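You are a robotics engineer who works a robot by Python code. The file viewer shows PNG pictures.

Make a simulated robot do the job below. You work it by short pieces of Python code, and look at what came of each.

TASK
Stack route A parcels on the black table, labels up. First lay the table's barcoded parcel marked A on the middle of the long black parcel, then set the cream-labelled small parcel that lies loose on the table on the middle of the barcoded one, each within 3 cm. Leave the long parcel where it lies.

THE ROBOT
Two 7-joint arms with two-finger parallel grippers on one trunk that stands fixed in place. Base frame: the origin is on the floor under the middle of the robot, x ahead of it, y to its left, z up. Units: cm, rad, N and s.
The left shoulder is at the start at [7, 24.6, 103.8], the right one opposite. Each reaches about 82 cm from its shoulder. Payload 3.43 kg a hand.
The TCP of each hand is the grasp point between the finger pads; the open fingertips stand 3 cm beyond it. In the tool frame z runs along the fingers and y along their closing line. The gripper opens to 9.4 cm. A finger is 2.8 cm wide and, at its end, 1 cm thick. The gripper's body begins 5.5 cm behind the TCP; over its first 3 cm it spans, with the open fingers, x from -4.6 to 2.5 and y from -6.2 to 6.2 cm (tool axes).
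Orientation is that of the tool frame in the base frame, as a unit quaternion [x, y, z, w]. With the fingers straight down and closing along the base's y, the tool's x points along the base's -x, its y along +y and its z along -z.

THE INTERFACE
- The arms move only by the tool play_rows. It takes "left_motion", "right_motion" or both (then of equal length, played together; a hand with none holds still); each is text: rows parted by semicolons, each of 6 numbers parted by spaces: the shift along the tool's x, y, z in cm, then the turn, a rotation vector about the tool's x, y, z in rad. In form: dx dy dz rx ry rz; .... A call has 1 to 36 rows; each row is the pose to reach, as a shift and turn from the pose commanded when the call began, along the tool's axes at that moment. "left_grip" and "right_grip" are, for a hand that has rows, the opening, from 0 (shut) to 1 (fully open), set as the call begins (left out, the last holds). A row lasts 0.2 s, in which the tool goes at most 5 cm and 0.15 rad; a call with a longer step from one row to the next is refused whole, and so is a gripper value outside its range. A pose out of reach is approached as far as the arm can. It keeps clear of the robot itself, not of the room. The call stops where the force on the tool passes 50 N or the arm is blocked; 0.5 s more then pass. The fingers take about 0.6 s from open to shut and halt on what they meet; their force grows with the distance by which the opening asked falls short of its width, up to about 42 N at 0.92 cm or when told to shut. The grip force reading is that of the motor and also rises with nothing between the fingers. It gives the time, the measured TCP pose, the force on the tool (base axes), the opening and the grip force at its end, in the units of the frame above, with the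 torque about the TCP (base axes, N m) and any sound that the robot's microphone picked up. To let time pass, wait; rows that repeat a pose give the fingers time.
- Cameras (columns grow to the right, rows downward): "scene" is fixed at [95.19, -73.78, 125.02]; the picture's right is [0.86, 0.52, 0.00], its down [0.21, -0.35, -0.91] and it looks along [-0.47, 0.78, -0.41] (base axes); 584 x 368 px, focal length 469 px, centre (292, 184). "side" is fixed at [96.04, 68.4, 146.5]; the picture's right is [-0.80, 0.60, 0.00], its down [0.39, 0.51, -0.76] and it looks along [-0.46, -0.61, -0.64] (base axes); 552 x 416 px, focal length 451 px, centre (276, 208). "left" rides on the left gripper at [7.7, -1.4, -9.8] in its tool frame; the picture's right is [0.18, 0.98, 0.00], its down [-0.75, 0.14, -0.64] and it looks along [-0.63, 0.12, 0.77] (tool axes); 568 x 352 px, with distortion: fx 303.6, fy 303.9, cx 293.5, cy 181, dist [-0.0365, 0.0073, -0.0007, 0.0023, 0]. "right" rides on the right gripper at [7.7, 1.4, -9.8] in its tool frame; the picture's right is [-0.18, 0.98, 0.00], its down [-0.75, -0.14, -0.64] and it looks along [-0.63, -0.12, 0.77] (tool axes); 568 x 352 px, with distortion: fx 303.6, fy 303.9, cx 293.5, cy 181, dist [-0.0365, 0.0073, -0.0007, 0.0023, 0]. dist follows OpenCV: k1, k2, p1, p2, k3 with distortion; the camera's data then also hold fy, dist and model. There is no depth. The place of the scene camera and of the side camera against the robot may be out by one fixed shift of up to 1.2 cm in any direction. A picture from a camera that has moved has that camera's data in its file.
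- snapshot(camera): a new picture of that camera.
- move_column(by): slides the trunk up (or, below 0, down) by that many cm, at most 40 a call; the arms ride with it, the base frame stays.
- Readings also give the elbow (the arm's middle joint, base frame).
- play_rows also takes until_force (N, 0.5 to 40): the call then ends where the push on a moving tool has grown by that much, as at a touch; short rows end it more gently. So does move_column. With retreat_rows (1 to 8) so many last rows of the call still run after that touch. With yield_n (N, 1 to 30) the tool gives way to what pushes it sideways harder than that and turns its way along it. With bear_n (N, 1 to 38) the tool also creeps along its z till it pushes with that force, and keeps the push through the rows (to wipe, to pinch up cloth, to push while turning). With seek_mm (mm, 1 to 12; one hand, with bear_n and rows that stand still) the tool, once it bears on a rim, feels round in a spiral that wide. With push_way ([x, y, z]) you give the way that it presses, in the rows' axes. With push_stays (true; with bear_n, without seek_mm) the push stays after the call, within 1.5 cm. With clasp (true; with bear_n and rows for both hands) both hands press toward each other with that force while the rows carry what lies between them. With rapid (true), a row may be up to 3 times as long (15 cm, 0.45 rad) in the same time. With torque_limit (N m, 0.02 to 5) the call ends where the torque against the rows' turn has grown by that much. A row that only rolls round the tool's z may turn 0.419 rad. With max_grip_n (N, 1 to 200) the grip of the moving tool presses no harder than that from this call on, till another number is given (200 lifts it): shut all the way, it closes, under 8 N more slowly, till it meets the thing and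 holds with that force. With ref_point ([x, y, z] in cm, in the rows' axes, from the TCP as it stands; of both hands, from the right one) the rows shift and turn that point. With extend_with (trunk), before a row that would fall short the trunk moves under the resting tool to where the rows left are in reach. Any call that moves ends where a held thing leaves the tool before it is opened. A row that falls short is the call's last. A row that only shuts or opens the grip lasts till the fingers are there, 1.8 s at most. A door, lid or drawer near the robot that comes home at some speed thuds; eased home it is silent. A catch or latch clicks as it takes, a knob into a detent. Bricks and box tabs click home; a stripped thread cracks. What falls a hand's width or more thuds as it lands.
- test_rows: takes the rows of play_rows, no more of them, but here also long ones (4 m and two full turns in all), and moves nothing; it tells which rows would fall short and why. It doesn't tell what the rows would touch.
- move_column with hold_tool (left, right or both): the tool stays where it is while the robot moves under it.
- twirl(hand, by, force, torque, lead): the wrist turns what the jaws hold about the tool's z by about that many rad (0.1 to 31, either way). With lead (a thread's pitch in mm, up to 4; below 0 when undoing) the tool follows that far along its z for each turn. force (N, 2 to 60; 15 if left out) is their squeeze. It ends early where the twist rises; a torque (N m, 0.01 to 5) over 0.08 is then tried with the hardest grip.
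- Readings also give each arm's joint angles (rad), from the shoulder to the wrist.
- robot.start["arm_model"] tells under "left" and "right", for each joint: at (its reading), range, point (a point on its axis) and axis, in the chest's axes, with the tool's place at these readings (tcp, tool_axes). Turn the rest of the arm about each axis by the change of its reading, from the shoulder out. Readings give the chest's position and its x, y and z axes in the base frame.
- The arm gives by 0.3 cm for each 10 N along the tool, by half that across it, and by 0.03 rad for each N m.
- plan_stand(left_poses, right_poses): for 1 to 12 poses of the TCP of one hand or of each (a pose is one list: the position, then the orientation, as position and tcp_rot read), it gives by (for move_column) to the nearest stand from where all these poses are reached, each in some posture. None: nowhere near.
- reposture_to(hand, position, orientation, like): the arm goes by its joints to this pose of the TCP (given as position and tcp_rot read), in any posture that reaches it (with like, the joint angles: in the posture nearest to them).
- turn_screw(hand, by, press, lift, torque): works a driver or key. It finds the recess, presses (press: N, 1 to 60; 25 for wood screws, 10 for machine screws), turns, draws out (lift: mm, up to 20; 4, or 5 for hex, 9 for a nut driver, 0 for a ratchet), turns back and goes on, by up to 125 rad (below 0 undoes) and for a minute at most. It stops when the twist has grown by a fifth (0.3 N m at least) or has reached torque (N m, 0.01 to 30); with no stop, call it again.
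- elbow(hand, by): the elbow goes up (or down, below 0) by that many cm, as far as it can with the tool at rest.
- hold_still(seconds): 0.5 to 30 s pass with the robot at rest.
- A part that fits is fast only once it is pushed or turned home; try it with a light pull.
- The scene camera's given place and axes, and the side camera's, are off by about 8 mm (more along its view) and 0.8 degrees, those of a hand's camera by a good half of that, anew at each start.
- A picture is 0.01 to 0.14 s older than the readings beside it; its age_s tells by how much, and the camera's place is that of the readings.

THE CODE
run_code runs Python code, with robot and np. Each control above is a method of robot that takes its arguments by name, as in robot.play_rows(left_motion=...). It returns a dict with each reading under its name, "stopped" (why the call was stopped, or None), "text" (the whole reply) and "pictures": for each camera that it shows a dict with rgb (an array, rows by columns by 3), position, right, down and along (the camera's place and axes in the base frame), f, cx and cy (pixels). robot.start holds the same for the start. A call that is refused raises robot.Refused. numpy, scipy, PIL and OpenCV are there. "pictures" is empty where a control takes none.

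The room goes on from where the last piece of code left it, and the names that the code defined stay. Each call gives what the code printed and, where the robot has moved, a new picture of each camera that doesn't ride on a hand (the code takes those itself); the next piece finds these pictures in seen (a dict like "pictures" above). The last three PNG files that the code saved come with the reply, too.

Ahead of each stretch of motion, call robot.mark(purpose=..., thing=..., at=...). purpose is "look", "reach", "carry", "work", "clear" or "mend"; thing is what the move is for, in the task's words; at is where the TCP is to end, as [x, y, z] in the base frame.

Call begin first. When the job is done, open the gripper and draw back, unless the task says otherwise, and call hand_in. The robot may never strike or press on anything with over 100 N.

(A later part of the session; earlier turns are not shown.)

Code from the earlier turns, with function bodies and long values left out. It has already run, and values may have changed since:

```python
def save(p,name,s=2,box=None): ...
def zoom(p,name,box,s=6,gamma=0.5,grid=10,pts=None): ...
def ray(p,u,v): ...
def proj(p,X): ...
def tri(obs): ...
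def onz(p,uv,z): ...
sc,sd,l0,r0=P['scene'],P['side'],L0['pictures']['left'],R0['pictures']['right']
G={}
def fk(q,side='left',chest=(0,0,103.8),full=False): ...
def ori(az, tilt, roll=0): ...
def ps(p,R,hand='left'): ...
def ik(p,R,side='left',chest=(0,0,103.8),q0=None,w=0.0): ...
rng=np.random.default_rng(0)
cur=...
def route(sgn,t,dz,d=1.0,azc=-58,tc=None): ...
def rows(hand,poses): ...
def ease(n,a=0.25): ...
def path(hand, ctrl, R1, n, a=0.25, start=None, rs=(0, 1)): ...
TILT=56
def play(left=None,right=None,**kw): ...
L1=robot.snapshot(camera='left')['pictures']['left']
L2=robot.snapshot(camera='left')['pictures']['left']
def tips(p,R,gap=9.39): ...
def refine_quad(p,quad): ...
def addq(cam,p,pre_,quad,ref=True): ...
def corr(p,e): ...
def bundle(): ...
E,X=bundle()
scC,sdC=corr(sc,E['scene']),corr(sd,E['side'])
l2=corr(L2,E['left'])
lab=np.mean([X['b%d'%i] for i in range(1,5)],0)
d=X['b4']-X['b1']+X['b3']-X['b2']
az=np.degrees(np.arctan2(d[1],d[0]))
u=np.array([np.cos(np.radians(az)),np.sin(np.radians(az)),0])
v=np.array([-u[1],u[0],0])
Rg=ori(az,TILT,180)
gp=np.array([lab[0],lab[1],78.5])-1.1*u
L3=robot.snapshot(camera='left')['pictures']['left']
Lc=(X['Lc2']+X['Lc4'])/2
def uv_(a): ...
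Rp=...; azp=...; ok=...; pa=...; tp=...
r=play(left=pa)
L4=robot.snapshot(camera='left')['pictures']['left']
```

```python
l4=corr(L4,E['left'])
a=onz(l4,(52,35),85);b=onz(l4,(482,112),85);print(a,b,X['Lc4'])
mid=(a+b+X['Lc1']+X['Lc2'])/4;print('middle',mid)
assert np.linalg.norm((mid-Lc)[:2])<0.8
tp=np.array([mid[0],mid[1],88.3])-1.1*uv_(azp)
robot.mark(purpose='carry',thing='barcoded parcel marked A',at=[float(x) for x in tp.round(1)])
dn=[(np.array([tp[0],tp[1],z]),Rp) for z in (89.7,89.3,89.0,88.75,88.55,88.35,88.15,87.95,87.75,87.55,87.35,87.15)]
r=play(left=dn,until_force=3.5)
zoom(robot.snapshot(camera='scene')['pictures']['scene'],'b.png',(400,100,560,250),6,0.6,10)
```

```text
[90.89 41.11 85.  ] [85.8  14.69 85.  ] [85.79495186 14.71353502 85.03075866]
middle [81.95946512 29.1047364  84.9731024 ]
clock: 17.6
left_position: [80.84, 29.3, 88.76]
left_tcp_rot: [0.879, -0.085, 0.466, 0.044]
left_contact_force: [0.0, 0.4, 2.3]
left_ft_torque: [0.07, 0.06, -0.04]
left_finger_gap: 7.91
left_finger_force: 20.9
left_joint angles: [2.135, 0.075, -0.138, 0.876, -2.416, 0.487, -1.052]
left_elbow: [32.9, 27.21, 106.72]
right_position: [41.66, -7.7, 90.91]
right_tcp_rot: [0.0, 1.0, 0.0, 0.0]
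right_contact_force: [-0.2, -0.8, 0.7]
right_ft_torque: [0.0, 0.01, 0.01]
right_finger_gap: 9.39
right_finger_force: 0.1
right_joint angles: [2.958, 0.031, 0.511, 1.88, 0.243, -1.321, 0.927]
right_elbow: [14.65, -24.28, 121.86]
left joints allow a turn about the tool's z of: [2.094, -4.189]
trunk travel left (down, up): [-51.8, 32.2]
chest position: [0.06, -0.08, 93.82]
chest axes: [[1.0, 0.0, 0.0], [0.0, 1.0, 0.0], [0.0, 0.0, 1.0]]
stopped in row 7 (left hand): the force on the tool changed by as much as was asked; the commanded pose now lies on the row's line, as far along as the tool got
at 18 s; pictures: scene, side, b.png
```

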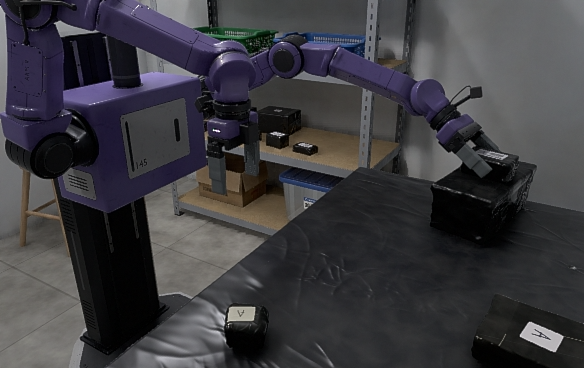

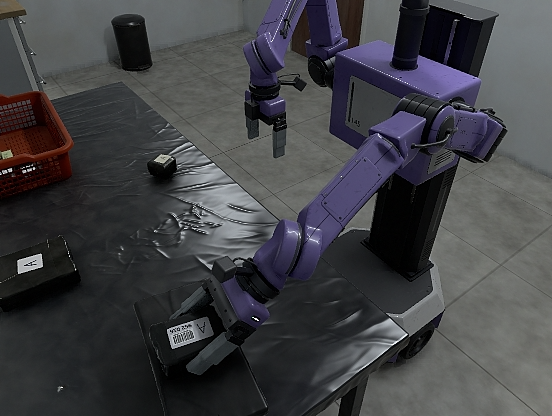

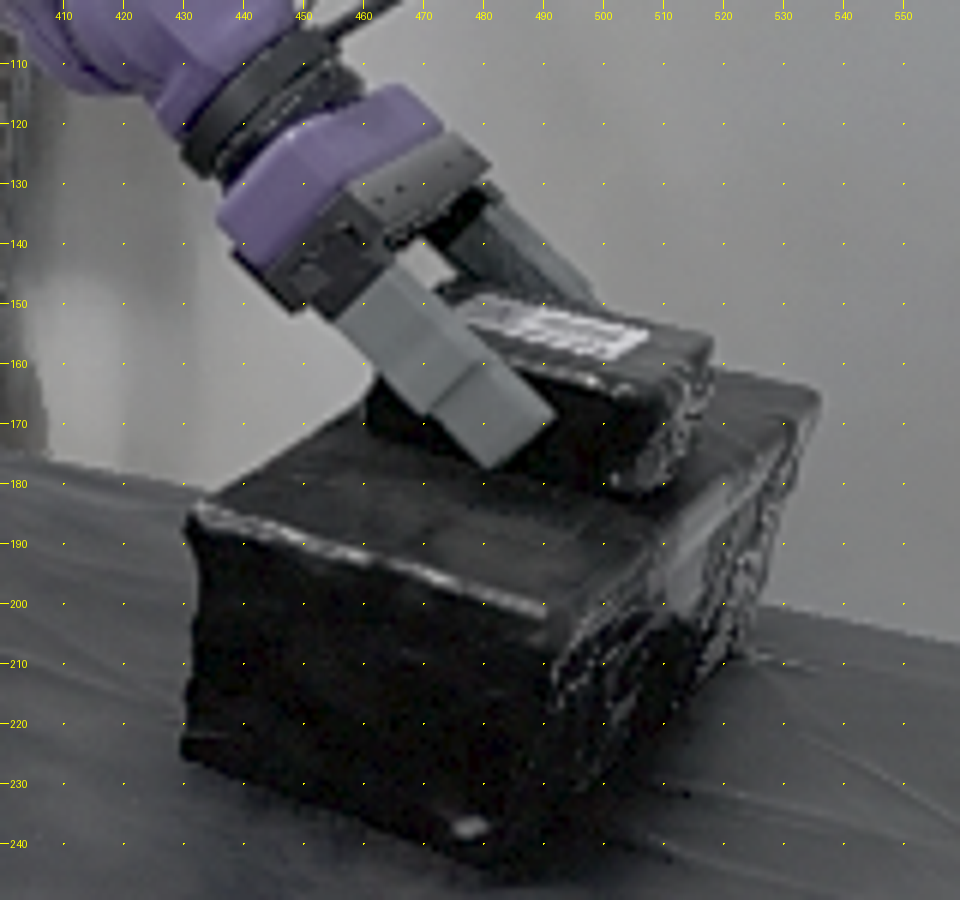

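```python
Bplace=np.array(r['left_position'])
cur['left']=(np.array([tp[0],tp[1],Bplace[2]]),Rp)
d=X['c4']-X['c1']+X['c3']-X['c2'];azc=np.degrees(np.arctan2(d[1],d[0]));print(azc)
def boxl(c,az,dims,z0,z1):
    u=uv_(az);v=uv_(az+90);c=np.array([c[0],c[1],0.])
    q=[c+a*dims[0]/2*u+b*dims[1]/2*v for a,b in ((1,1),(1,-1),(-1,-1),(-1,1),(1,1))]
    return [[x+[0,0,z0] for x in q],[x+[0,0,z1] for x in q]]+[[x+[0,0,z0],x+[0,0,z1]] for x in q[:4]]
Cc=np.array([59.8,-30.1,77.2])
bl=boxl(Cc,azc,(5.2,6.0),74.9,79.5)
zoom(sc,'a.png',(200,285,300,368),8,pts=[[proj(scC,x) for x in l] for l in bl])
zoom(sd,'b.png',(130,135,200,195),10,pts=[[proj(sdC,x) for x in l] for l in bl])
back=cur['left'][0]-6*uv_(azp)+[0,0,6]
p1=path('left',[back],Rp,5)
Rc=ori(azc,TILT,180);uc=uv_(azc)
gc=np.array([Cc[0],Cc[1],78.3])-1.1*uc
prec=gc-3.2*uc+[0,0,5]
p2=path('left',[(66,15,97),(57,-15,90),prec],Rc,19,start=(back,Rp))
for rp in ((36,-28,92),(35,-32,93)):
    q2=path('right',[rp],cur['right'][1],12);q2=[cur['right']]*5+q2+[q2[-1]]*(7+3)
    print(rp,robot.test_rows(left_motion=rows('left',p1+p2+[(gc,Rc),(gc+0.7*uc,Rc),(prec,Rc)]),right_motion=rows('right',q2))['text'])
print(np.linalg.norm(np.diff([p for p,_ in p2],axis=0),axis=1).max())
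```

```text
-59.22699943345722
(36, -28, 92) left hand would fall short: row 21, 22, 23, 24, 25, 26, 27 (row 21: the arm would meet the robot's body; short by 2.0 cm and 0.035 rad; the last pose is in reach with the trunk moved by 10.0 cm; with extend_with the robot looks for a place from which the rows are in reach)
(35, -32, 93) left hand would fall short: row 21, 22, 23, 24, 25, 26, 27 (row 21: the arm would meet the robot's body; short by 2.0 cm and 0.035 rad; the last pose is in reach with the trunk moved by 10.0 cm; with extend_with the robot looks for a place from which the rows are in reach)
4.330680533557387
at 18 s; pictures: scene, side, a.png, b.png
```

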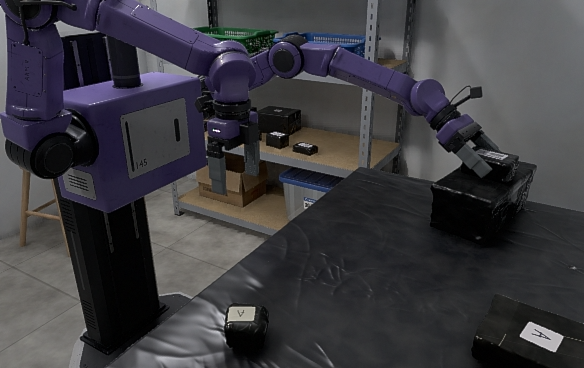

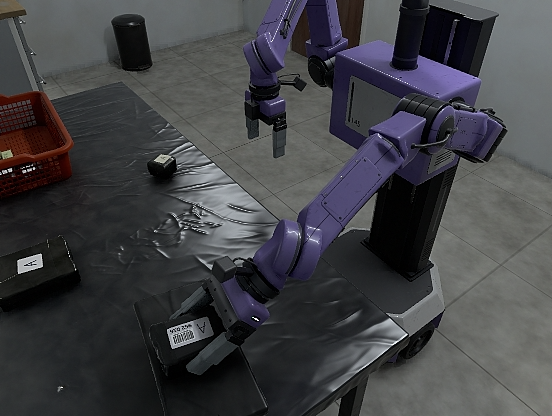

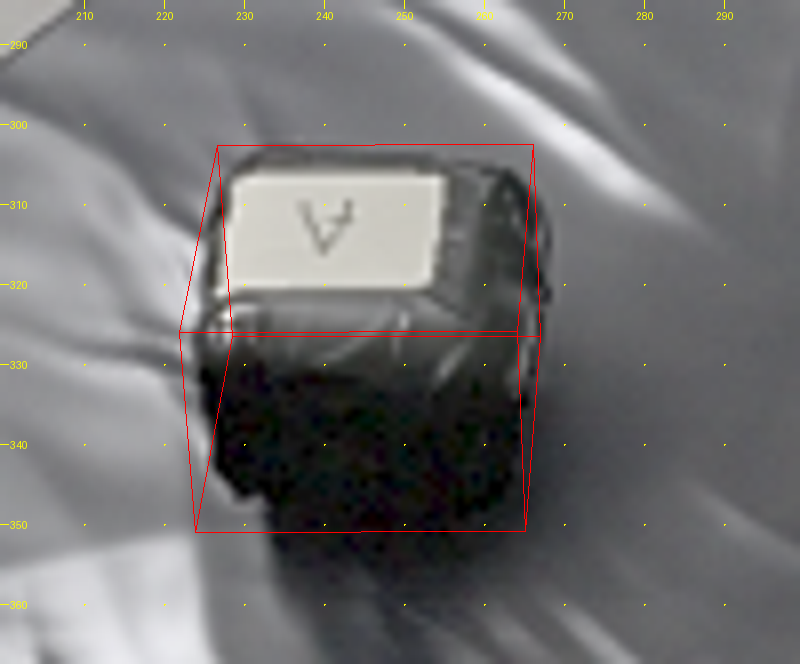

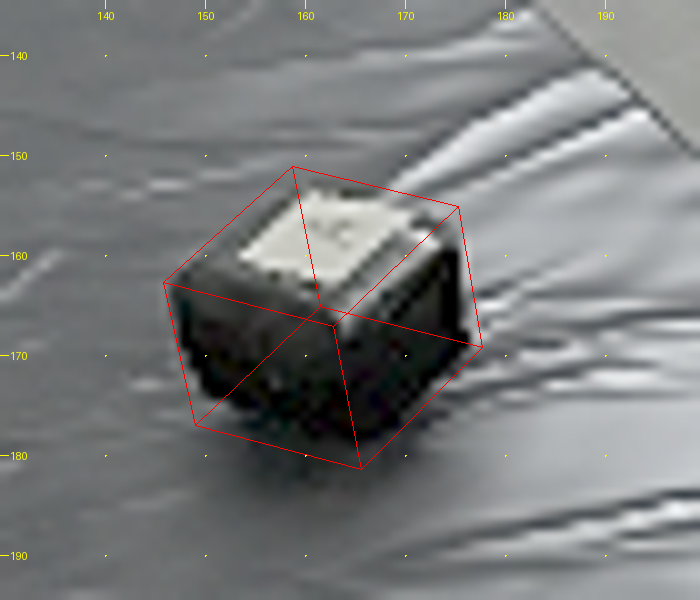

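```python
Cc=np.array([59.9,-30.05,77.2])
def trial(ctrl,az_,t,dz=0,up=5,bk=3.2,rs=(0,1),n=19,rp=(35,-32,93),d=1.1):
    Rc=ori(az_,t,180);uc=uv_(az_);o=np.array([0,0,dz])
    gc=np.array([Cc[0],Cc[1],78.3])-d*uc+o
    prec=gc-bk*uc+[0,0,up]
    p2=path('left',[np.array(c)+o for c in ctrl]+[prec],Rc,n,start=(back+o,Rp),rs=rs)
    q2=path('right',[rp],cur['right'][1],12);q2=[cur['right']]*5+q2+[q2[-1]]*(n-12+3)
    return robot.test_rows(left_motion=rows('left',p1+p2+[(gc,Rc),(gc+0.7*uc,Rc),(prec,Rc)]),right_motion=rows('right',q2))['text'][:150].replace('left hand would fall short: ','')
for az_ in (-59,-52):
  for t in (52,56,62):
    for dz in (-5,0,5):
        print(az_,t,dz,trial([(66,15,97),(57,-15,90)],az_,t,dz))
for ctrl in ([(55,15,95),(50,-10,88)],[(75,5,97),(68,-15,90)],[(66,15,92),(57,-10,84)],[(70,15,100),(60,-15,100)]):
    for rs in ((0,1),(0,.7),(.2,1)):
        print(ctrl,rs,trial(ctrl,-59,56,rs=rs))
```

```text
-59 52 -5 row 20, 21, 22, 23, 24, 25, 26, 27 (row 20: the arm would meet the robot's body; short by 1.0 cm and 0.017 rad; the last p
-59 52 0 row 20, 21, 22, 23, 24, 25, 26, 27 (row 20: the arm would meet the robot's body; short by 3.1 cm and 0.035 rad; the last p
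-59 52 5 row 19, 20, 21, 22, 23, 24, 25, 26, 27 (row 19: the arm would meet the robot's body; short by 1.1 cm and 0.017 rad; the la
-59 56 -5 every row is in reach
-59 56 0 row 21, 22, 23, 24, 25, 26, 27 (row 21: the arm would meet the robot's body; short by 2.1 cm and 0.035 rad; the last pose 
-59 56 5 row 20, 21, 22, 23, 24, 25, 26, 27 (row 20: the arm would meet the robot's body; short by 2.0 cm and 0.035 rad; the last p
-59 62 -5 row 25 (row 25: the arm would meet the robot's body; short by 2.1 cm and 0.0 rad; the last pose is in reach with the trunk
-59 62 0 every row is in reach
-59 62 5 row 23, 24, 25, 26, 27 (row 23: the arm would meet the robot's body; short by 1.2 cm and 0.017 rad; the last pose is in re
-52 52 -5 row 26 (row 26: joint 2 at its end (1 is at the shoulder); short by 0.6 cm and 0.0 rad; the last pose is in reach with the
-52 52 0 row 19, 20, 21, 22, 23, 24, 25, 26, 27 (row 19: the arm would meet the robot's body; short by 4.3 cm and 0.052 rad; the la
-52 52 5 row 19, 20, 21, 22, 23, 24, 25, 26, 27 (row 19: the arm would meet the robot's body; short by 4.4 cm and 0.052 rad; the la
-52 56 -5 every row is in reach
-52 56 0 row 19, 20, 21, 22, 23, 24, 25, 26, 27 (row 19: the arm would meet the robot's body; short by 1.9 cm and 0.017 rad; the la
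-52 56 5 row 19, 20, 21, 22, 23, 24, 25, 26, 27 (row 19: the arm would meet the robot's body; short by 2.1 cm and 0.017 rad; the la
-52 62 -5 every row is in reach
-52 62 0 row 25 (row 25: the arm would meet the robot's body; short by 2.8 cm and 0.0 rad; the last pose is in reach with the trunk
-52 62 5 every row is in reach
[(55, 15, 95), (50, -10, 88)] (0, 1) every row is in reach
[(55, 15, 95), (50, -10, 88)] (0, 0.7) row 21, 22, 23, 24, 25, 26, 27 (row 21: the arm would meet the robot's body; short by 0.8 cm and 0.0 rad; the last pose is
[(55, 15, 95), (50, -10, 88)] (0.2, 1) row 21, 22, 23, 24, 25, 26, 27 (row 21: the arm would meet the robot's body; short by 1.9 cm and 0.035 rad; the last pose 
[(75, 5, 97), (68, -15, 90)] (0, 1) row 20, 21, 22, 23, 24, 25, 26, 27 (row 20: the arm would meet the robot's body; short by 2.1 cm and 0.035 rad; the last p
[(75, 5, 97), (68, -15, 90)] (0, 0.7) row 21, 22, 23, 24, 25, 26, 27 (row 21: the arm would meet the robot's body; short by 2.0 cm and 0.0 rad; the last pose is
[(75, 5, 97), (68, -15, 90)] (0.2, 1) row 19, 20, 21, 22, 23, 24, 25, 26, 27 (row 19: the arm would meet the robot's body; short by 1.5 cm and 0.017 rad; the la
[(66, 15, 92), (57, -10, 84)] (0, 1) every row is in reach
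[(66, 15, 92), (57, -10, 84)] (0, 0.7) row 21, 22, 23, 24, 25, 26, 27 (row 21: the arm would meet the robot's body; short by 0.9 cm and 0.0 rad; the last pose is
[(66, 15, 92), (57, -10, 84)] (0.2, 1) every row is in reach
[(70, 15, 100), (60, -15, 100)] (0, 1) row 19, 20, 21, 22, 23, 24, 25, 26, 27 (row 19: the arm would meet the robot's body; short by 1.1 cm and 0.017 rad; the la
[(70, 15, 100), (60, -15, 100)] (0, 0.7) row 21, 22, 23, 24, 25, 26, 27 (row 21: the arm would meet the robot's body; short by 2.2 cm and 0.0 rad; the last pose is
[(70, 15, 100), (60, -15, 100)] (0.2, 1) row 19, 20, 21, 22, 23, 24, 25, 26, 27 (row 19: the arm would meet the robot's body; short by 4.4 cm and 0.07 rad; the las
at 18 s; pictures: scene, side
```

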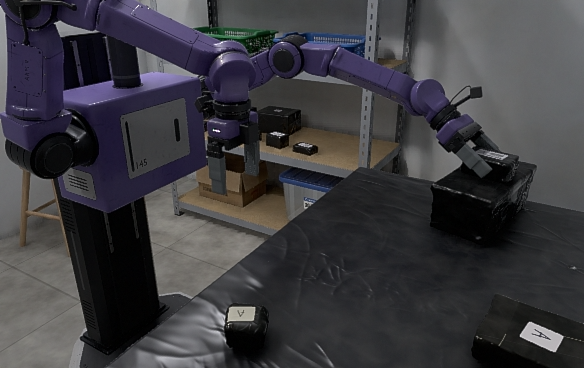

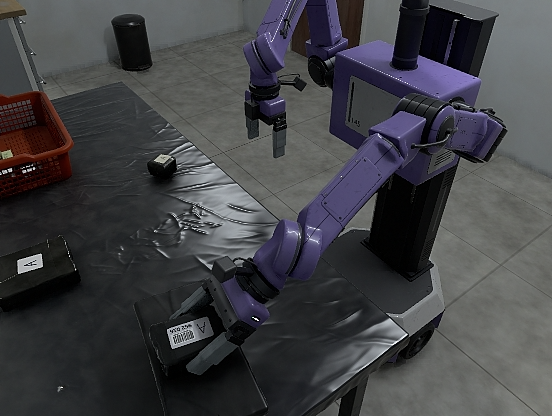

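```python
import time
t0=time.time()
for ctrl in ([(64,15,92),(55,-8,83)],[(58,18,90),(52,-8,83)]):
  for t in (56,60):
    for az_ in (-59,-56):
        res=[]
        for k in range(5):
            c=[np.array(x)+rng.normal(0,1,3) for x in ctrl]
            s=trial(c,az_,t,dz=rng.normal(0,.3),up=4.3,bk=4.0,rs=(0.1,1))
            res.append('ok' if s.startswith('every') else s[:14]+s[s.find(':'):][:70])
        print(ctrl,t,az_,res)
print(time.time()-t0)
```

```text
[(64, 15, 92), (55, -8, 83)] 56 -59 ['ok', 'ok', 'ok', 'ok', 'ok']
[(64, 15, 92), (55, -8, 83)] 56 -56 ["row 21 (row 21: the arm would meet the robot's body; short by 0.8 cm and 0.017 rad; ", "row 21 (row 21: the arm would meet the robot's body; short by 0.7 cm and 0.017 rad; ", "row 21 (row 21: the arm would meet the robot's body; short by 1.3 cm and 0.017 rad; ", "row 21 (row 21: the arm would meet the robot's body; short by 0.8 cm and 0.017 rad; ", "row 21 (row 21: the arm would meet the robot's body; short by 0.5 cm and 0.0 rad; th"]
[(64, 15, 92), (55, -8, 83)] 60 -59 ['ok', 'ok', 'ok', 'ok', 'ok']
[(64, 15, 92), (55, -8, 83)] 60 -56 ['ok', 'ok', "row 24 (row 24: the arm would meet the robot's body; short by 0.4 cm and 0.0 rad; th", "row 23 (row 23: the arm would meet the robot's body; short by 0.4 cm and 0.0 rad; th", 'ok']
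[(58, 18, 90), (52, -8, 83)] 56 -59 ['ok', 'ok', 'ok', 'ok', 'ok']
[(58, 18, 90), (52, -8, 83)] 56 -56 ["row 22 (row 22: the arm would meet the robot's body; short by 2.4 cm and 0.035 rad; ", "row 22 (row 22: the arm would meet the robot's body; short by 2.4 cm and 0.035 rad; ", 'ok', 'ok', 'ok']
[(58, 18, 90), (52, -8, 83)] 60 -59 ['ok', 'ok', 'ok', 'ok', 'ok']
[(58, 18, 90), (52, -8, 83)] 60 -56 ['ok', 'ok', "row 23 (row 23: the arm would meet the robot's body; short by 0.5 cm and 0.0 rad; th", "row 23 (row 23: the arm would meet the robot's body; short by 0.5 cm and 0.0 rad; th", "row 23 (row 23: the arm would meet the robot's body; short by 0.5 cm and 0.0 rad; th"]
8.782711029052734
at 18 s; pictures: scene, side
```

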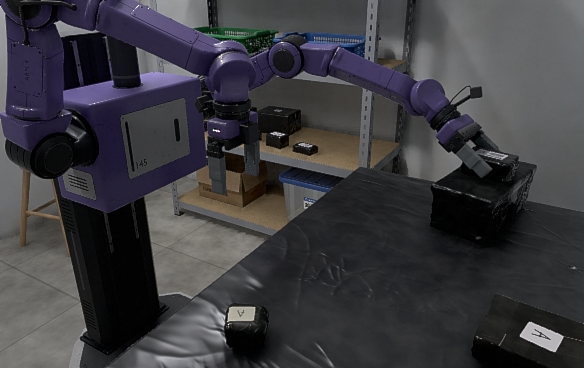

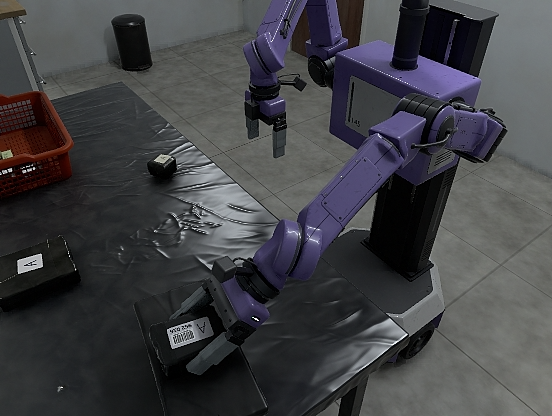

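```python
TC=60
Rc=ori(azc,TC,180);uc=uv_(azc)
gc=np.array([Cc[0],Cc[1],78.2])-1.2*uc
prec=gc-4.0*uc+[0,0,4.3]
Rp2=ori(azp,TC,180);tp2=np.array([mid[0],mid[1],93.05])-1.2*uv_(azp)
p2=path('left',[(64,16,93),(55,-8,83),prec],Rc,19,start=(back,Rp),rs=(.1,1))
p3=path('left',[gc-3*uc+[0,0,9],(62,5,99),tp2+[-3,-1,6],tp2+[0,0,1.8]],Rp2,22,start=(gc,Rc),rs=(.05,.95))
al=[p1[-1]]+p2+[(gc,Rc)]+p3[1::2]+[(tp2-[0,0,1],Rp2)]
RP=np.array((35.,-32,93))
q2=path('right',[RP],cur['right'][1],12)
t=robot.test_rows(left_motion=rows('left',al),right_motion=rows('right',[cur['right']]+q2+[q2[-1]]*(len(al)-13)))['text'];print(t)
robot.mark(purpose='clear',thing='barcoded parcel marked A',at=[float(x) for x in back.round(1)])
r=play(left=[cur['left']],left_grip=1)
print(cur['left'][0])
assert r['left_finger_gap']>9.2
cur['left']=(np.array(r['left_position']),Rp)
r=play(left=path('left',[back],Rp,5))
L5=robot.snapshot(camera='left')['pictures']['left']
zoom(L5,'a.png',(0,0,568,352),2,0.6,20)
```

```text
every row is in reach
clock: 18.2
left_position: [80.85, 29.28, 88.66]
left_tcp_rot: [0.879, -0.085, 0.467, 0.043]
left_contact_force: [0.4, -1.0, -1.2]
left_mean force: [0.43, -0.1, 0.35]
left_ft_torque: [0.02, 0.01, -0.01]
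left_finger_gap: 9.4
left_finger_force: 0.1
left_joint angles: [2.129, 0.075, -0.141, 0.867, -2.417, 0.492, -1.051]
left_elbow: [32.88, 27.07, 106.64]
right_position: [41.67, -7.69, 90.92]
right_tcp_rot: [0.0, 1.0, 0.0, 0.0]
right_contact_force: [-0.2, -0.6, -0.3]
right_mean force: [0.1, 0.12, -0.42]
right_ft_torque: [0.0, -0.02, 0.03]
right_finger_gap: 9.39
right_finger_force: 0.2
right_joint angles: [2.958, 0.031, 0.511, 1.878, 0.243, -1.321, 0.927]
right_elbow: [14.65, -24.28, 121.86]
left joints allow a turn about the tool's z of: [2.094, -4.189]
trunk travel left (down, up): [-51.8, 32.2]
chest position: [0.08, -0.07, 93.83]
chest axes: [[1.0, 0.0, -0.0002], [0.0, 1.0, -0.0001], [0.0002, 0.0001, 1.0]]
[80.87967522 29.3146263  88.76      ]
clock: 19.7
left_position: [74.96, 30.36, 94.89]
left_tcp_rot: [0.878, -0.085, 0.469, 0.044]
left_contact_force: [0.4, 0.7, 0.1]
left_ft_torque: [0.0, 0.0, 0.03]
left_finger_gap: 9.4
left_finger_force: 0.0
left_joint angles: [2.456, 0.099, -0.136, 1.23, -2.398, 0.461, -1.138]
left_elbow: [27.47, 27.8, 113.98]
right_position: [41.67, -7.69, 90.92]
right_tcp_rot: [0.0, 1.0, 0.0, 0.0]
right_contact_force: [-0.9, 0.0, 0.5]
right_ft_torque: [-0.01, 0.01, -0.01]
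right_finger_gap: 9.39
right_finger_force: 0.1
right_joint angles: [2.958, 0.031, 0.511, 1.878, 0.243, -1.321, 0.927]
right_elbow: [14.65, -24.28, 121.86]
left joints allow a turn about the tool's z of: [2.094, -4.363]
trunk travel left (down, up): [-51.8, 32.2]
chest position: [0.07, -0.07, 93.83]
chest axes: [[1.0, 0.0, -0.0002], [0.0, 1.0, -0.0001], [0.0002, 0.0001, 1.0]]
at 20 s; pictures: scene, side, a.png
```

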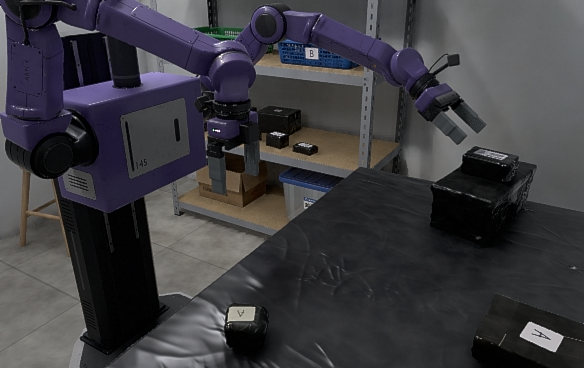

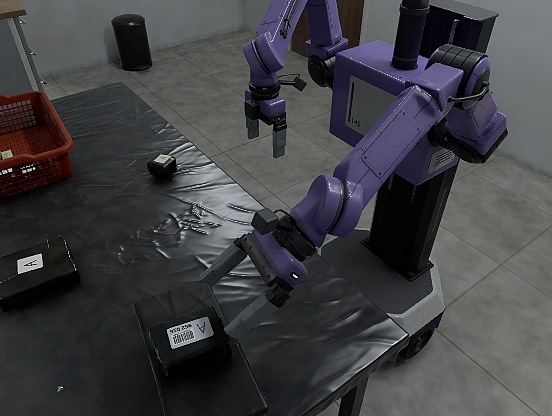

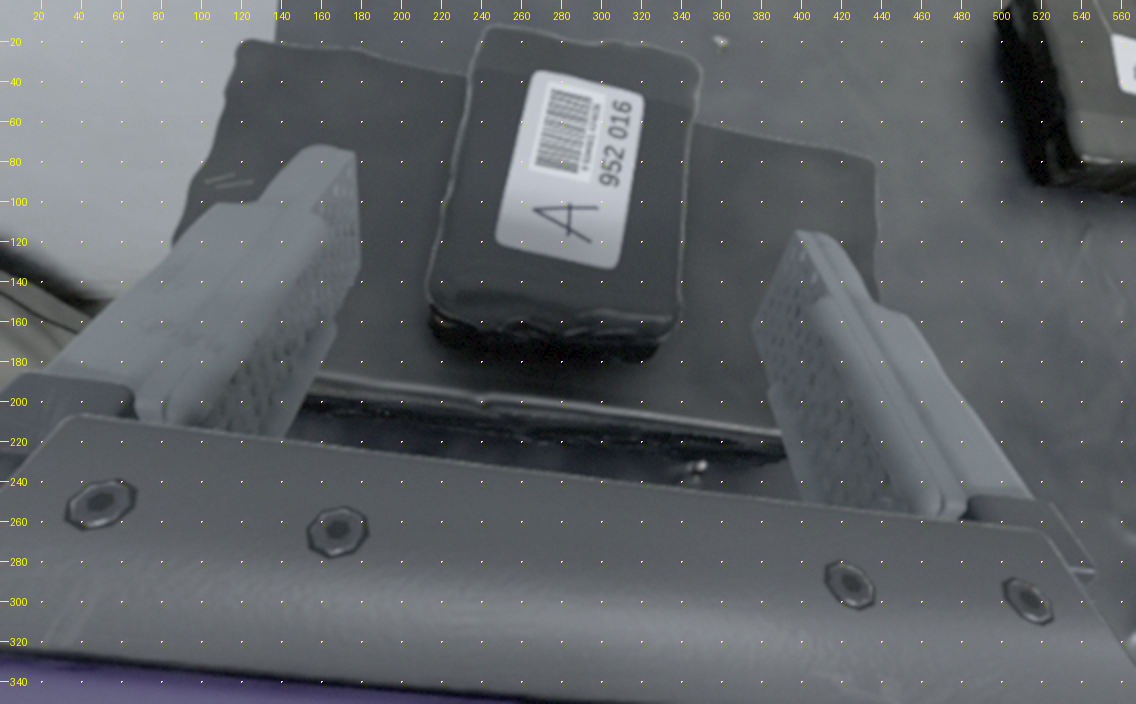

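```python
S5=dict(seen);l5=corr(L5,E['left'])
qa=refine_quad(L5,[(308,135),(246,121.5),(266,33.5),(322,45.5)]);qb=refine_quad(S5['side'],[(207,317),(213,335),(171,349),(166,330)])
B=np.array([tri([(l5,a),(sdC,b)])[0] for a,b in zip(qa,qb)]);print(B,B.mean(0),mid)
p2=path('left',[(64,16,93),(55,-8,83),prec],Rc,20,rs=(.1,1))
q2=path('right',[RP],cur['right'][1],12);q2=q2+[q2[-1]]*8
t=robot.test_rows(left_motion=rows('left',p2+[(gc,Rc)]),right_motion=rows('right',q2+[q2[-1]]))['text'];print(t)
assert t.startswith('every')
robot.mark(purpose='reach',thing='cream-labelled small parcel',at=[float(x) for x in prec.round(1)])
r=play(left=p2,right=q2)
print(prec,Rc.as_quat())
L6=robot.snapshot(camera='left')['pictures']['left']
zoom(L6,'a.png',(0,0,568,352),2,0.6,20)
```

```text
[[78.49 28.06 89.77]
 [79.41 31.63 89.82]
 [85.48 30.05 89.84]
 [84.57 26.5  89.8 ]] [81.9875 29.06   89.8075] [81.95946512 29.1047364  84.9731024 ]
every row is in reach
clock: 24.0
left_position: [57.22, -25.48, 82.49]
left_tcp_rot: [0.753, -0.429, 0.433, 0.249]
left_contact_force: [-0.4, 0.8, -0.3]
left_ft_torque: [0.0, 0.0, 0.01]
left_finger_gap: 9.4
left_finger_force: 0.0
left_joint angles: [2.135, -0.342, 0.752, 1.175, -2.414, 0.065, -1.323]
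left_elbow: [30.84, 13.27, 106.28]
right_position: [34.88, -32.0, 92.86]
right_tcp_rot: [0.0, 1.0, 0.0, 0.0]
right_contact_force: [0.1, 0.6, -0.6]
right_ft_torque: [-0.02, -0.01, 0.0]
right_finger_gap: 9.39
right_finger_force: 0.1
right_joint angles: [2.955, 1.361, 0.716, 2.189, -0.202, -2.358, 1.665]
right_elbow: [11.15, -52.65, 100.85]
left joints allow a turn about the tool's z of: [2.094, -0.175]
right joints allow a turn about the tool's z of: [1.222, -4.887]
trunk travel left (down, up): [-51.8, 32.2]
chest position: [-0.01, 0.03, 93.77]
chest axes: [[1.0, 0.0, -0.0002], [0.0, 1.0, 0.0003], [0.0002, -0.0003, 1.0]]
[ 57.23948219 -25.58215433  82.5       ] [ 0.75290389 -0.42794361  0.43468926  0.24707336]
at 24 s; pictures: scene, side, a.png
```

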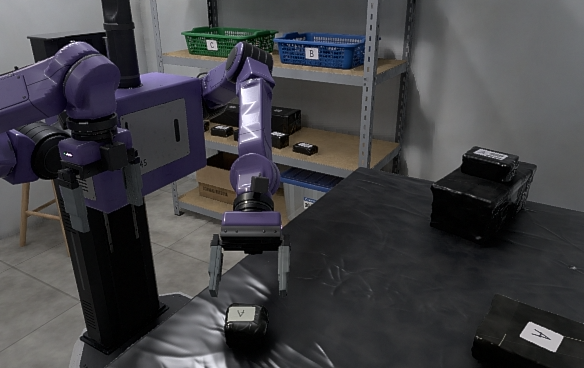

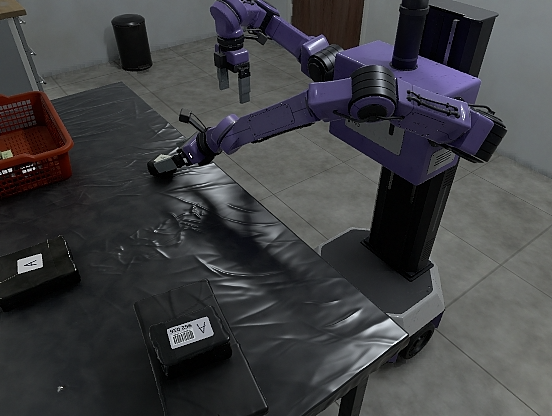

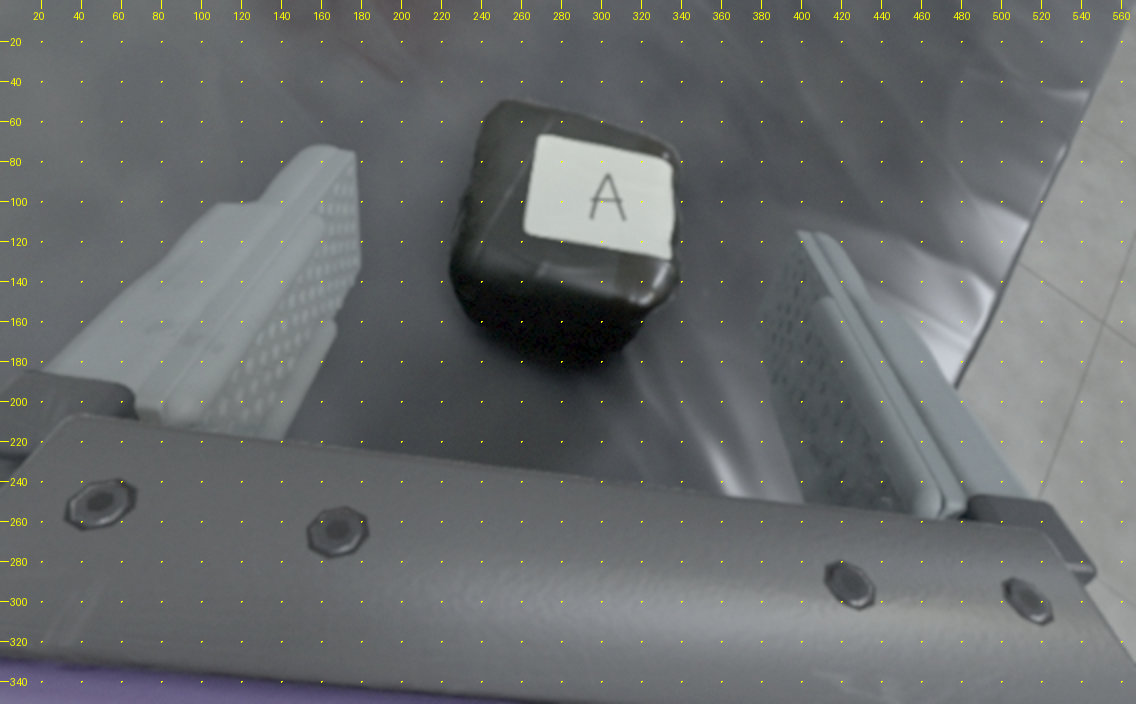

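```python
l6=corr(L6,E['left'])
for k,uv in zip(['c1','c2','c3','c4'],[(335,129),(260.5,116),(268,65.5),(336,80)]):
    print(k,tri([(l6,uv),(scC,G[k][0][1])]),X[k].round(2))
vc=uv_(azc+90)
for uv,z in [((250,49),78.8),((290,56),78.8),((325,66),78.8),((236,80),78),((227,115),78),((338,90),78.5),((339,130),78.5),((260,141),78.6),((300,149),78.6)]:
    q=onz(l6,uv,z)-Cc;print(uv,round(q@uc,2),round(q@vc,2))
pa=path('left',[gc-1.5*uc+[0,0,1.2],gc],Rc,8)
p3=path('left',[gc-3*uc+[0,0,9],(62,5,99),tp2+[-3,-1,6],tp2+[0,0,1.8]],Rp2,24,start=(gc,Rc),rs=(.05,.95))
print(robot.test_rows(left_motion=rows('left',pa+p3+[(tp2-[0,0,1],Rp2)]))['text'])
print(np.array([p for p,_ in p3]).round(1))
```

```text
c1 (array([ 56.87, -30.04,  79.68]), [0.09, 0.09]) [ 56.78 -30.03  79.63]
c2 (array([ 60.28, -28.03,  79.71]), [0.03, 0.03]) [ 60.17 -27.93  79.59]
c3 (array([ 61.91, -30.79,  79.69]), [0.04, 0.04]) [ 61.75 -30.68  79.56]
c4 (array([ 58.56, -32.75,  79.57]), [0.07, 0.07]) [ 58.43 -32.68  79.46]
(250, 49) 3.37 2.57
(290, 56) 3.4 0.19
(325, 66) 3.15 -1.97
(236, 80) 1.64 3.13
(227, 115) -0.77 3.25
(338, 90) 1.83 -2.91
(339, 130) -0.87 -3.07
(260, 141) -2.37 1.24
(300, 149) -2.48 -0.92
left hand would fall short: row 2, 3, 4, 5, 6, 7, 8, 9, 10, 11, 12 (row 2: the arm would meet the robot's body; short by 0.6 cm and 0.0 rad; another posture of the arm reaches the last pose; with extend_with the robot looks for a place from which the rows are in reach)
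[[ 59.2 -28.9  78.5]
 [ 59.1 -28.5  79.4]
 [ 59.  -27.6  80.7]
 [ 59.1 -26.   82.2]
 [ 59.2 -23.8  84. ]
 [ 59.6 -20.8  85.8]
 [ 60.2 -17.5  87.6]
 [ 61.  -14.1  89.2]
 [ 61.8 -10.6  90.5]
 [ 62.8  -7.1  91.8]
 [ 63.8  -3.6  92.9]
 [ 65.   -0.1  93.9]
 [ 66.3   3.4  94.7]
 [ 67.6   6.9  95.5]
 [ 69.1  10.4  96.1]
 [ 70.7  13.8  96.6]
 [ 72.4  17.3  96.9]
 [ 74.2  20.6  97.1]
 [ 76.   23.6  97. ]
 [ 77.6  26.   96.7]
 [ 79.   27.7  96.2]
 [ 80.   28.8  95.6]
 [ 80.6  29.2  95.1]
 [ 80.8  29.3  94.8]]
at 24 s; pictures: scene, side
```

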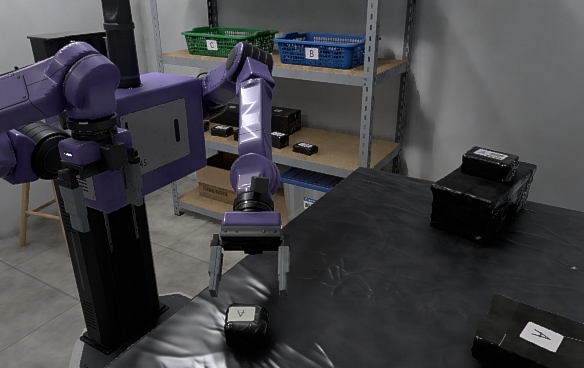

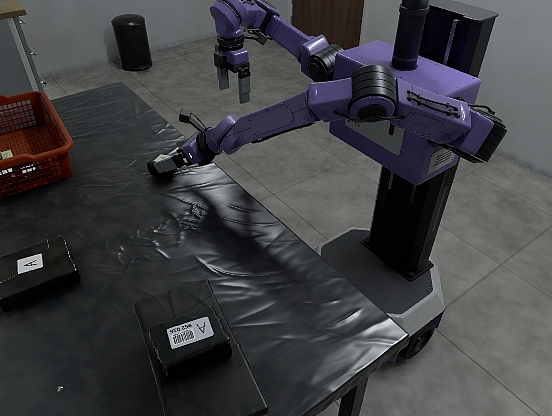

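```python
Cc2=Cc+0.35*uc+0.1*vc
def short(s): return 'ok' if s.startswith('every') else s.replace('left hand would fall short: ','')[:130]
for t in (60,63,66):
  for d in (1.2,1.7):
    R_=ori(azc,t,180);g=np.array([Cc2[0],Cc2[1],78.1])-d*uc
    for name,c in (('line',[g]),('down first',[prec-[0,0,4.4],g])):
        for n in (1,4,8,14):
            print(t,d,name,n,short(robot.test_rows(left_motion=rows('left',path('left',c,R_,n)))['text']))
```

```text
60 1.2 line 1 row 1 (row 1: the arm would meet the robot's body; short by 5.9 cm and 0.0 rad; another posture of the arm reaches the last pose; 
60 1.2 line 4 row 1, 2, 3, 4 (row 1: the arm would meet the robot's body; short by 0.8 cm and 0.0 rad; another posture of the arm reaches the la
60 1.2 line 8 row 2, 3, 4, 5, 6, 7, 8 (row 2: the arm would meet the robot's body; short by 0.8 cm and 0.0 rad; another posture of the arm reach
60 1.2 line 14 row 5, 6, 7, 8, 9, 10, 11, 12, 13, 14 (row 5: the arm would meet the robot's body; short by 0.6 cm and 0.0 rad; another posture of
60 1.2 down first 1 row 1 (row 1: the arm would meet the robot's body; short by 5.9 cm and 0.0 rad; another posture of the arm reaches the last pose; 
60 1.2 down first 4 row 3, 4 (row 3: the arm would meet the robot's body; short by 2.4 cm and 0.0 rad; another posture of the arm reaches the last pos
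60 1.2 down first 8 row 5, 6, 7, 8 (row 5: the arm would meet the robot's body; short by 1.2 cm and 0.0 rad; another posture of the arm reaches the la
60 1.2 down first 14 row 8, 9, 10, 11, 12, 13, 14 (row 8: the arm would meet the robot's body; short by 0.6 cm and 0.0 rad; another posture of the arm 
60 1.7 line 1 row 1 (row 1: the arm would meet the robot's body; short by 5.6 cm and 0.0 rad; another posture of the arm reaches the last pose; 
60 1.7 line 4 row 1, 2, 3, 4 (row 1: the arm would meet the robot's body; short by 0.7 cm and 0.0 rad; another posture of the arm reaches the la
60 1.7 line 8 row 2, 3, 4, 5, 6, 7, 8 (row 2: the arm would meet the robot's body; short by 0.6 cm and 0.0 rad; another posture of the arm reach
60 1.7 line 14 row 5, 6, 7, 8, 9, 10, 11, 12, 13, 14 (row 5: the arm would meet the robot's body; short by 0.5 cm and 0.0 rad; another posture of
60 1.7 down first 1 row 1 (row 1: the arm would meet the robot's body; short by 5.6 cm and 0.0 rad; another posture of the arm reaches the last pose; 
60 1.7 down first 4 row 3, 4 (row 3: the arm would meet the robot's body; short by 2.0 cm and 0.0 rad; another posture of the arm reaches the last pos
60 1.7 down first 8 row 5, 6, 7, 8 (row 5: the arm would meet the robot's body; short by 0.7 cm and 0.0 rad; another posture of the arm reaches the la
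60 1.7 down first 14 row 9, 10, 11, 12, 13, 14 (row 9: the arm would meet the robot's body; short by 0.9 cm and 0.0 rad; another posture of the arm rea
63 1.2 line 1 row 1 (row 1: the arm would meet the robot's body; short by 5.2 cm and 0.052 rad; another posture of the arm reaches the last pose
63 1.2 line 4 row 2, 3, 4 (row 2: the arm would meet the robot's body; short by 2.1 cm and 0.017 rad; another posture of the arm reaches the las
63 1.2 line 8 row 3, 4, 5, 6, 7, 8 (row 3: the arm would meet the robot's body; short by 1.1 cm and 0.0 rad; another posture of the arm reaches 
63 1.2 line 14 row 7, 8, 9, 10, 11, 12, 13, 14 (row 7: the arm would meet the robot's body; short by 0.6 cm and 0.0 rad; another posture of the a
63 1.2 down first 1 row 1 (row 1: the arm would meet the robot's body; short by 5.2 cm and 0.052 rad; another posture of the arm reaches the last pose
63 1.2 down first 4 row 3, 4 (row 3: the arm would meet the robot's body; short by 0.7 cm and 0.0 rad; another posture of the arm reaches the last pos
63 1.2 down first 8 row 6, 7, 8 (row 6: the arm would meet the robot's body; short by 0.6 cm and 0.0 rad; another posture of the arm reaches the last 
63 1.2 down first 14 row 11, 12, 13, 14 (row 11: the arm would meet the robot's body; short by 0.8 cm and 0.0 rad; another posture of the arm reaches t
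63 1.7 line 1 row 1 (row 1: the arm would meet the robot's body; short by 3.9 cm and 0.052 rad; another posture of the arm reaches the last pose
63 1.7 line 4 row 2, 3, 4 (row 2: the arm would meet the robot's body; short by 1.0 cm and 0.017 rad; another posture of the arm reaches the las
63 1.7 line 8 row 4, 6, 7, 8 (row 4: the arm would meet the robot's body; short by 1.0 cm and 0.017 rad; another posture of the arm reaches the 
63 1.7 line 14 row 9, 10, 11, 12, 13, 14 (row 9: the arm would meet the robot's body; short by 0.6 cm and 0.0 rad; another posture of the arm rea
63 1.7 down first 1 row 1 (row 1: the arm would meet the robot's body; short by 3.9 cm and 0.052 rad; another posture of the arm reaches the last pose
63 1.7 down first 4 row 4 (row 4: joint 2 at its end (1 is at the shoulder); short by 1.1 cm and 0.0 rad; another posture of the arm reaches the last 
63 1.7 down first 8 row 7, 8 (row 7: the arm would meet the robot's body; short by 0.8 cm and 0.0 rad; another posture of the arm reaches the last pos
63 1.7 down first 14 row 12, 13, 14 (row 12: the arm would meet the robot's body; short by 0.7 cm and 0.0 rad; another posture of the arm reaches the l
66 1.2 line 1 ok
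66 1.2 line 4 ok
66 1.2 line 8 ok
66 1.2 line 14 ok
66 1.2 down first 1 ok
66 1.2 down first 4 ok
66 1.2 down first 8 ok
66 1.2 down first 14 ok
66 1.7 line 1 ok
66 1.7 line 4 ok
66 1.7 line 8 ok
66 1.7 line 14 ok
66 1.7 down first 1 ok
66 1.7 down first 4 ok
66 1.7 down first 8 ok
66 1.7 down first 14 ok
at 24 s; pictures: scene, side
```

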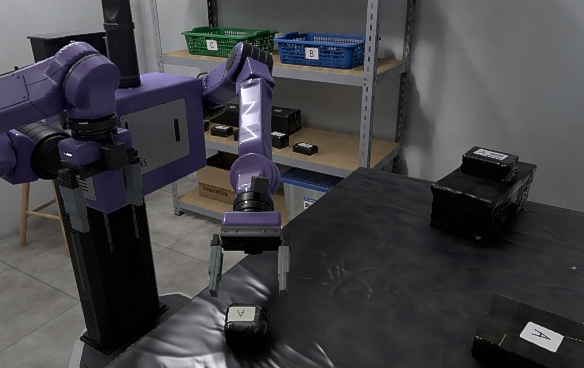

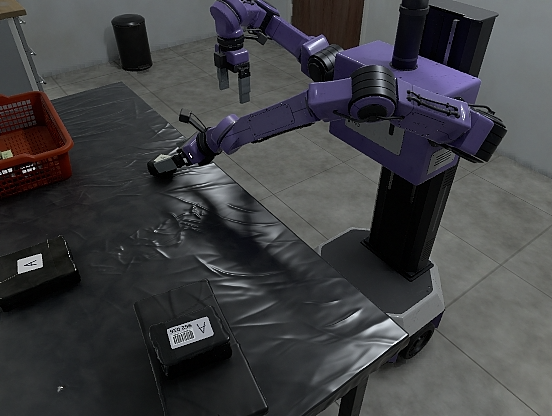

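```python
TC=67;DC=1.4
Rc=ori(azc,TC,180);gc=np.array([Cc2[0],Cc2[1],78.05])-DC*uc
Bm=B.mean(0)
Rp2=ori(azp,TC,180);tp2=np.array([Bm[0],Bm[1],78.05+14.9])-DC*uv_(azp)
pa=path('left',[gc-1.5*uc+[0,0,1.0],gc],Rc,10)
p3=path('left',[gc-3*uc+[0,0,7],(60,5,98),tp2+[-3,-1,6],tp2+[0,0,1.8]],Rp2,24,start=(gc,Rc),rs=(.05,.95))
t=robot.test_rows(left_motion=rows('left',pa+p3+[(tp2-[0,0,1],Rp2)]))['text'];print(t)
t=robot.test_rows(left_motion=rows('left',pa))['text'];print(t)
assert t.startswith('every')
robot.mark(purpose='reach',thing='cream-labelled small parcel',at=[float(x) for x in gc.round(1)])
r=play(left=pa,until_force=8)
print(gc,Rc.as_quat())
if not r['stopped'] and np.linalg.norm(np.array(r['left_position'])-gc)<0.5:
    r=play(left=[cur['left']],left_grip=0,max_grip_n=16)
L7=robot.snapshot(camera='left')['pictures']['left']
zoom(L7,'a.png',(0,0,568,352),2,0.6,20)
```

```text
every row is in reach
every row is in reach
clock: 27.1
left_position: [59.4, -29.02, 78.06]
left_tcp_rot: [0.725, -0.413, 0.479, 0.273]
left_contact_force: [0.8, 0.2, -0.4]
left_ft_torque: [0.01, 0.02, -0.03]
left_finger_gap: 9.4
left_finger_force: 0.1
left_joint angles: [1.766, -0.354, 0.925, 0.908, -2.566, -0.031, -1.491]
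left_elbow: [33.35, 12.23, 97.34]
right_position: [34.89, -32.02, 92.85]
right_tcp_rot: [0.0, 1.0, 0.0, 0.0]
right_contact_force: [0.5, -0.6, -0.6]
right_ft_torque: [-0.03, 0.01, 0.0]
right_finger_gap: 9.39
right_finger_force: 0.1
right_joint angles: [2.955, 1.361, 0.716, 2.189, -0.202, -2.358, 1.665]
right_elbow: [11.15, -52.65, 100.85]
left joints allow a turn about the tool's z of: [1.745, -4.887]
trunk travel left (down, up): [-51.8, 32.2]
chest position: [-0.02, 0.03, 93.77]
chest axes: [[1.0, 0.0, -0.0001], [0.0, 1.0, 0.0002], [0.0001, -0.0002, 1.0]]
[ 59.44870017 -29.09667505  78.05      ] [ 0.72496243 -0.41206194  0.47984216  0.27273785]
clock: 29.1
left_position: [59.38, -29.15, 78.03]
left_tcp_rot: [0.725, -0.413, 0.478, 0.273]
left_contact_force: [0.5, -0.9, 1.0]
left_mean force: [0.19, -0.11, -0.08]
left_ft_torque: [-0.04, 0.02, 0.03]
left_finger_gap: 6.31
left_finger_force: 14.0
left_joint angles: [1.77, -0.36, 0.92, 0.904, -2.56, -0.028, -1.489]
left_elbow: [33.06, 12.16, 96.95]
right_position: [34.88, -32.02, 92.85]
right_tcp_rot: [0.0, 1.0, 0.0, 0.0]
right_contact_force: [0.0, 0.4, 0.2]
right_mean force: [-0.16, -0.06, -0.08]
right_ft_torque: [-0.03, -0.03, -0.01]
right_finger_gap: 9.39
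right_finger_force: 0.0
right_joint angles: [2.955, 1.361, 0.716, 2.189, -0.202, -2.358, 1.665]
right_elbow: [11.15, -52.65, 100.85]
left joints allow a turn about the tool's z of: [1.745, -5.236]
trunk travel left (down, up): [-51.7, 32.3]
chest position: [-0.02, 0.02, 93.77]
chest axes: [[1.0, 0.0, -0.0001], [0.0, 1.0, 0.0003], [0.0001, -0.0003, 1.0]]
at 29 s; pictures: scene, side, a.png
```

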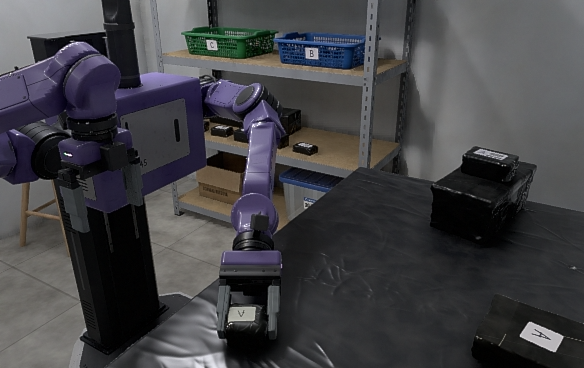

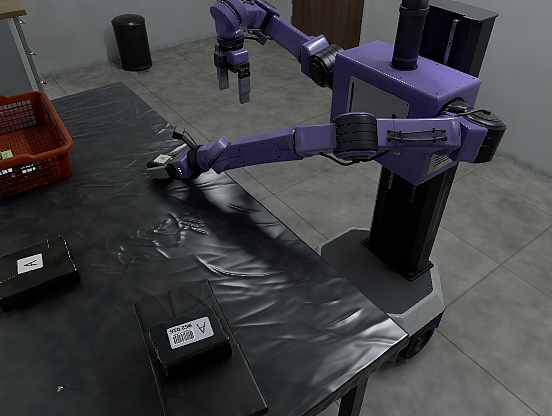

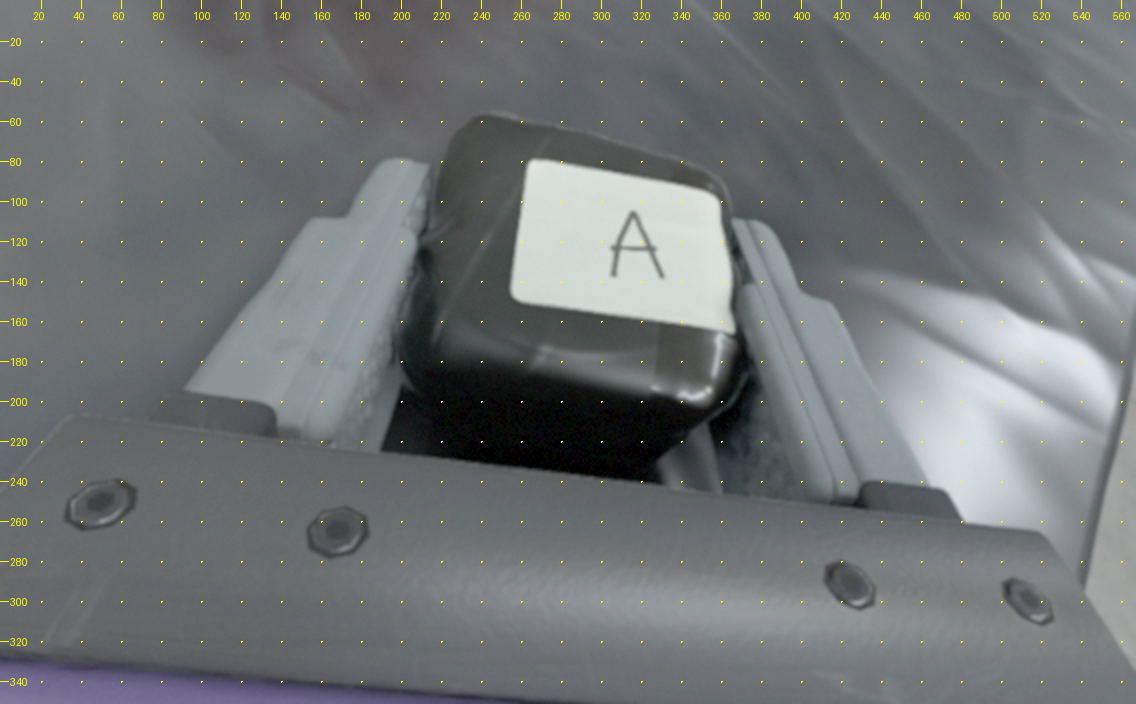

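```python
p3=path('left',[gc-3*uc+[0,0,7],(60,5,98),tp2+[-3,-1,6],tp2+[0,0,1.6]],Rp2,24,rs=(.05,.95))
t=robot.test_rows(left_motion=rows('left',p3+[(tp2-[0,0,1],Rp2)]))['text'];print(t)
assert t.startswith('every') and all(p[2]>94 for p,_ in p3 if p[1]>8)
robot.mark(purpose='carry',thing='cream-labelled small parcel',at=[float(x) for x in tp2.round(1)])
r=play(left=p3)
L8=robot.snapshot(camera='left')['pictures']['left']
zoom(L8,'a.png',(0,0,568,352),2,0.6,20)
zoom(robot.snapshot(camera='scene')['pictures']['scene'],'b.png',(400,80,560,250),5,0.6,10)
```

```text
every row is in reach
clock: 34.3
left_position: [80.66, 29.29, 94.51]
left_tcp_rot: [0.83, -0.081, 0.549, 0.054]
left_contact_force: [-0.7, 0.4, 0.0]
left_ft_torque: [0.02, 0.01, -0.05]
left_finger_gap: 6.28
left_finger_force: 13.9
left_joint angles: [2.26, 0.124, -0.068, 1.002, -2.019, 0.363, -1.447]
left_elbow: [31.05, 28.34, 109.47]
right_position: [34.9, -31.99, 92.85]
right_tcp_rot: [0.0, 1.0, 0.0, 0.0]
right_contact_force: [0.0, 0.1, 0.2]
right_ft_torque: [0.02, 0.01, -0.01]
right_finger_gap: 9.39
right_finger_force: 0.0
right_joint angles: [2.957, 1.36, 0.716, 2.187, -0.201, -2.36, 1.665]
right_elbow: [11.15, -52.65, 100.85]
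left joints allow a turn about the tool's z of: [2.094, -4.538]
trunk travel left (down, up): [-51.7, 32.3]
chest position: [0.12, 0.08, 93.73]
chest axes: [[1.0, 0.0, -0.0003], [0.0, 1.0, -0.0001], [0.0003, 0.0001, 1.0]]
at 34 s; pictures: scene, side, a.png, b.png
```

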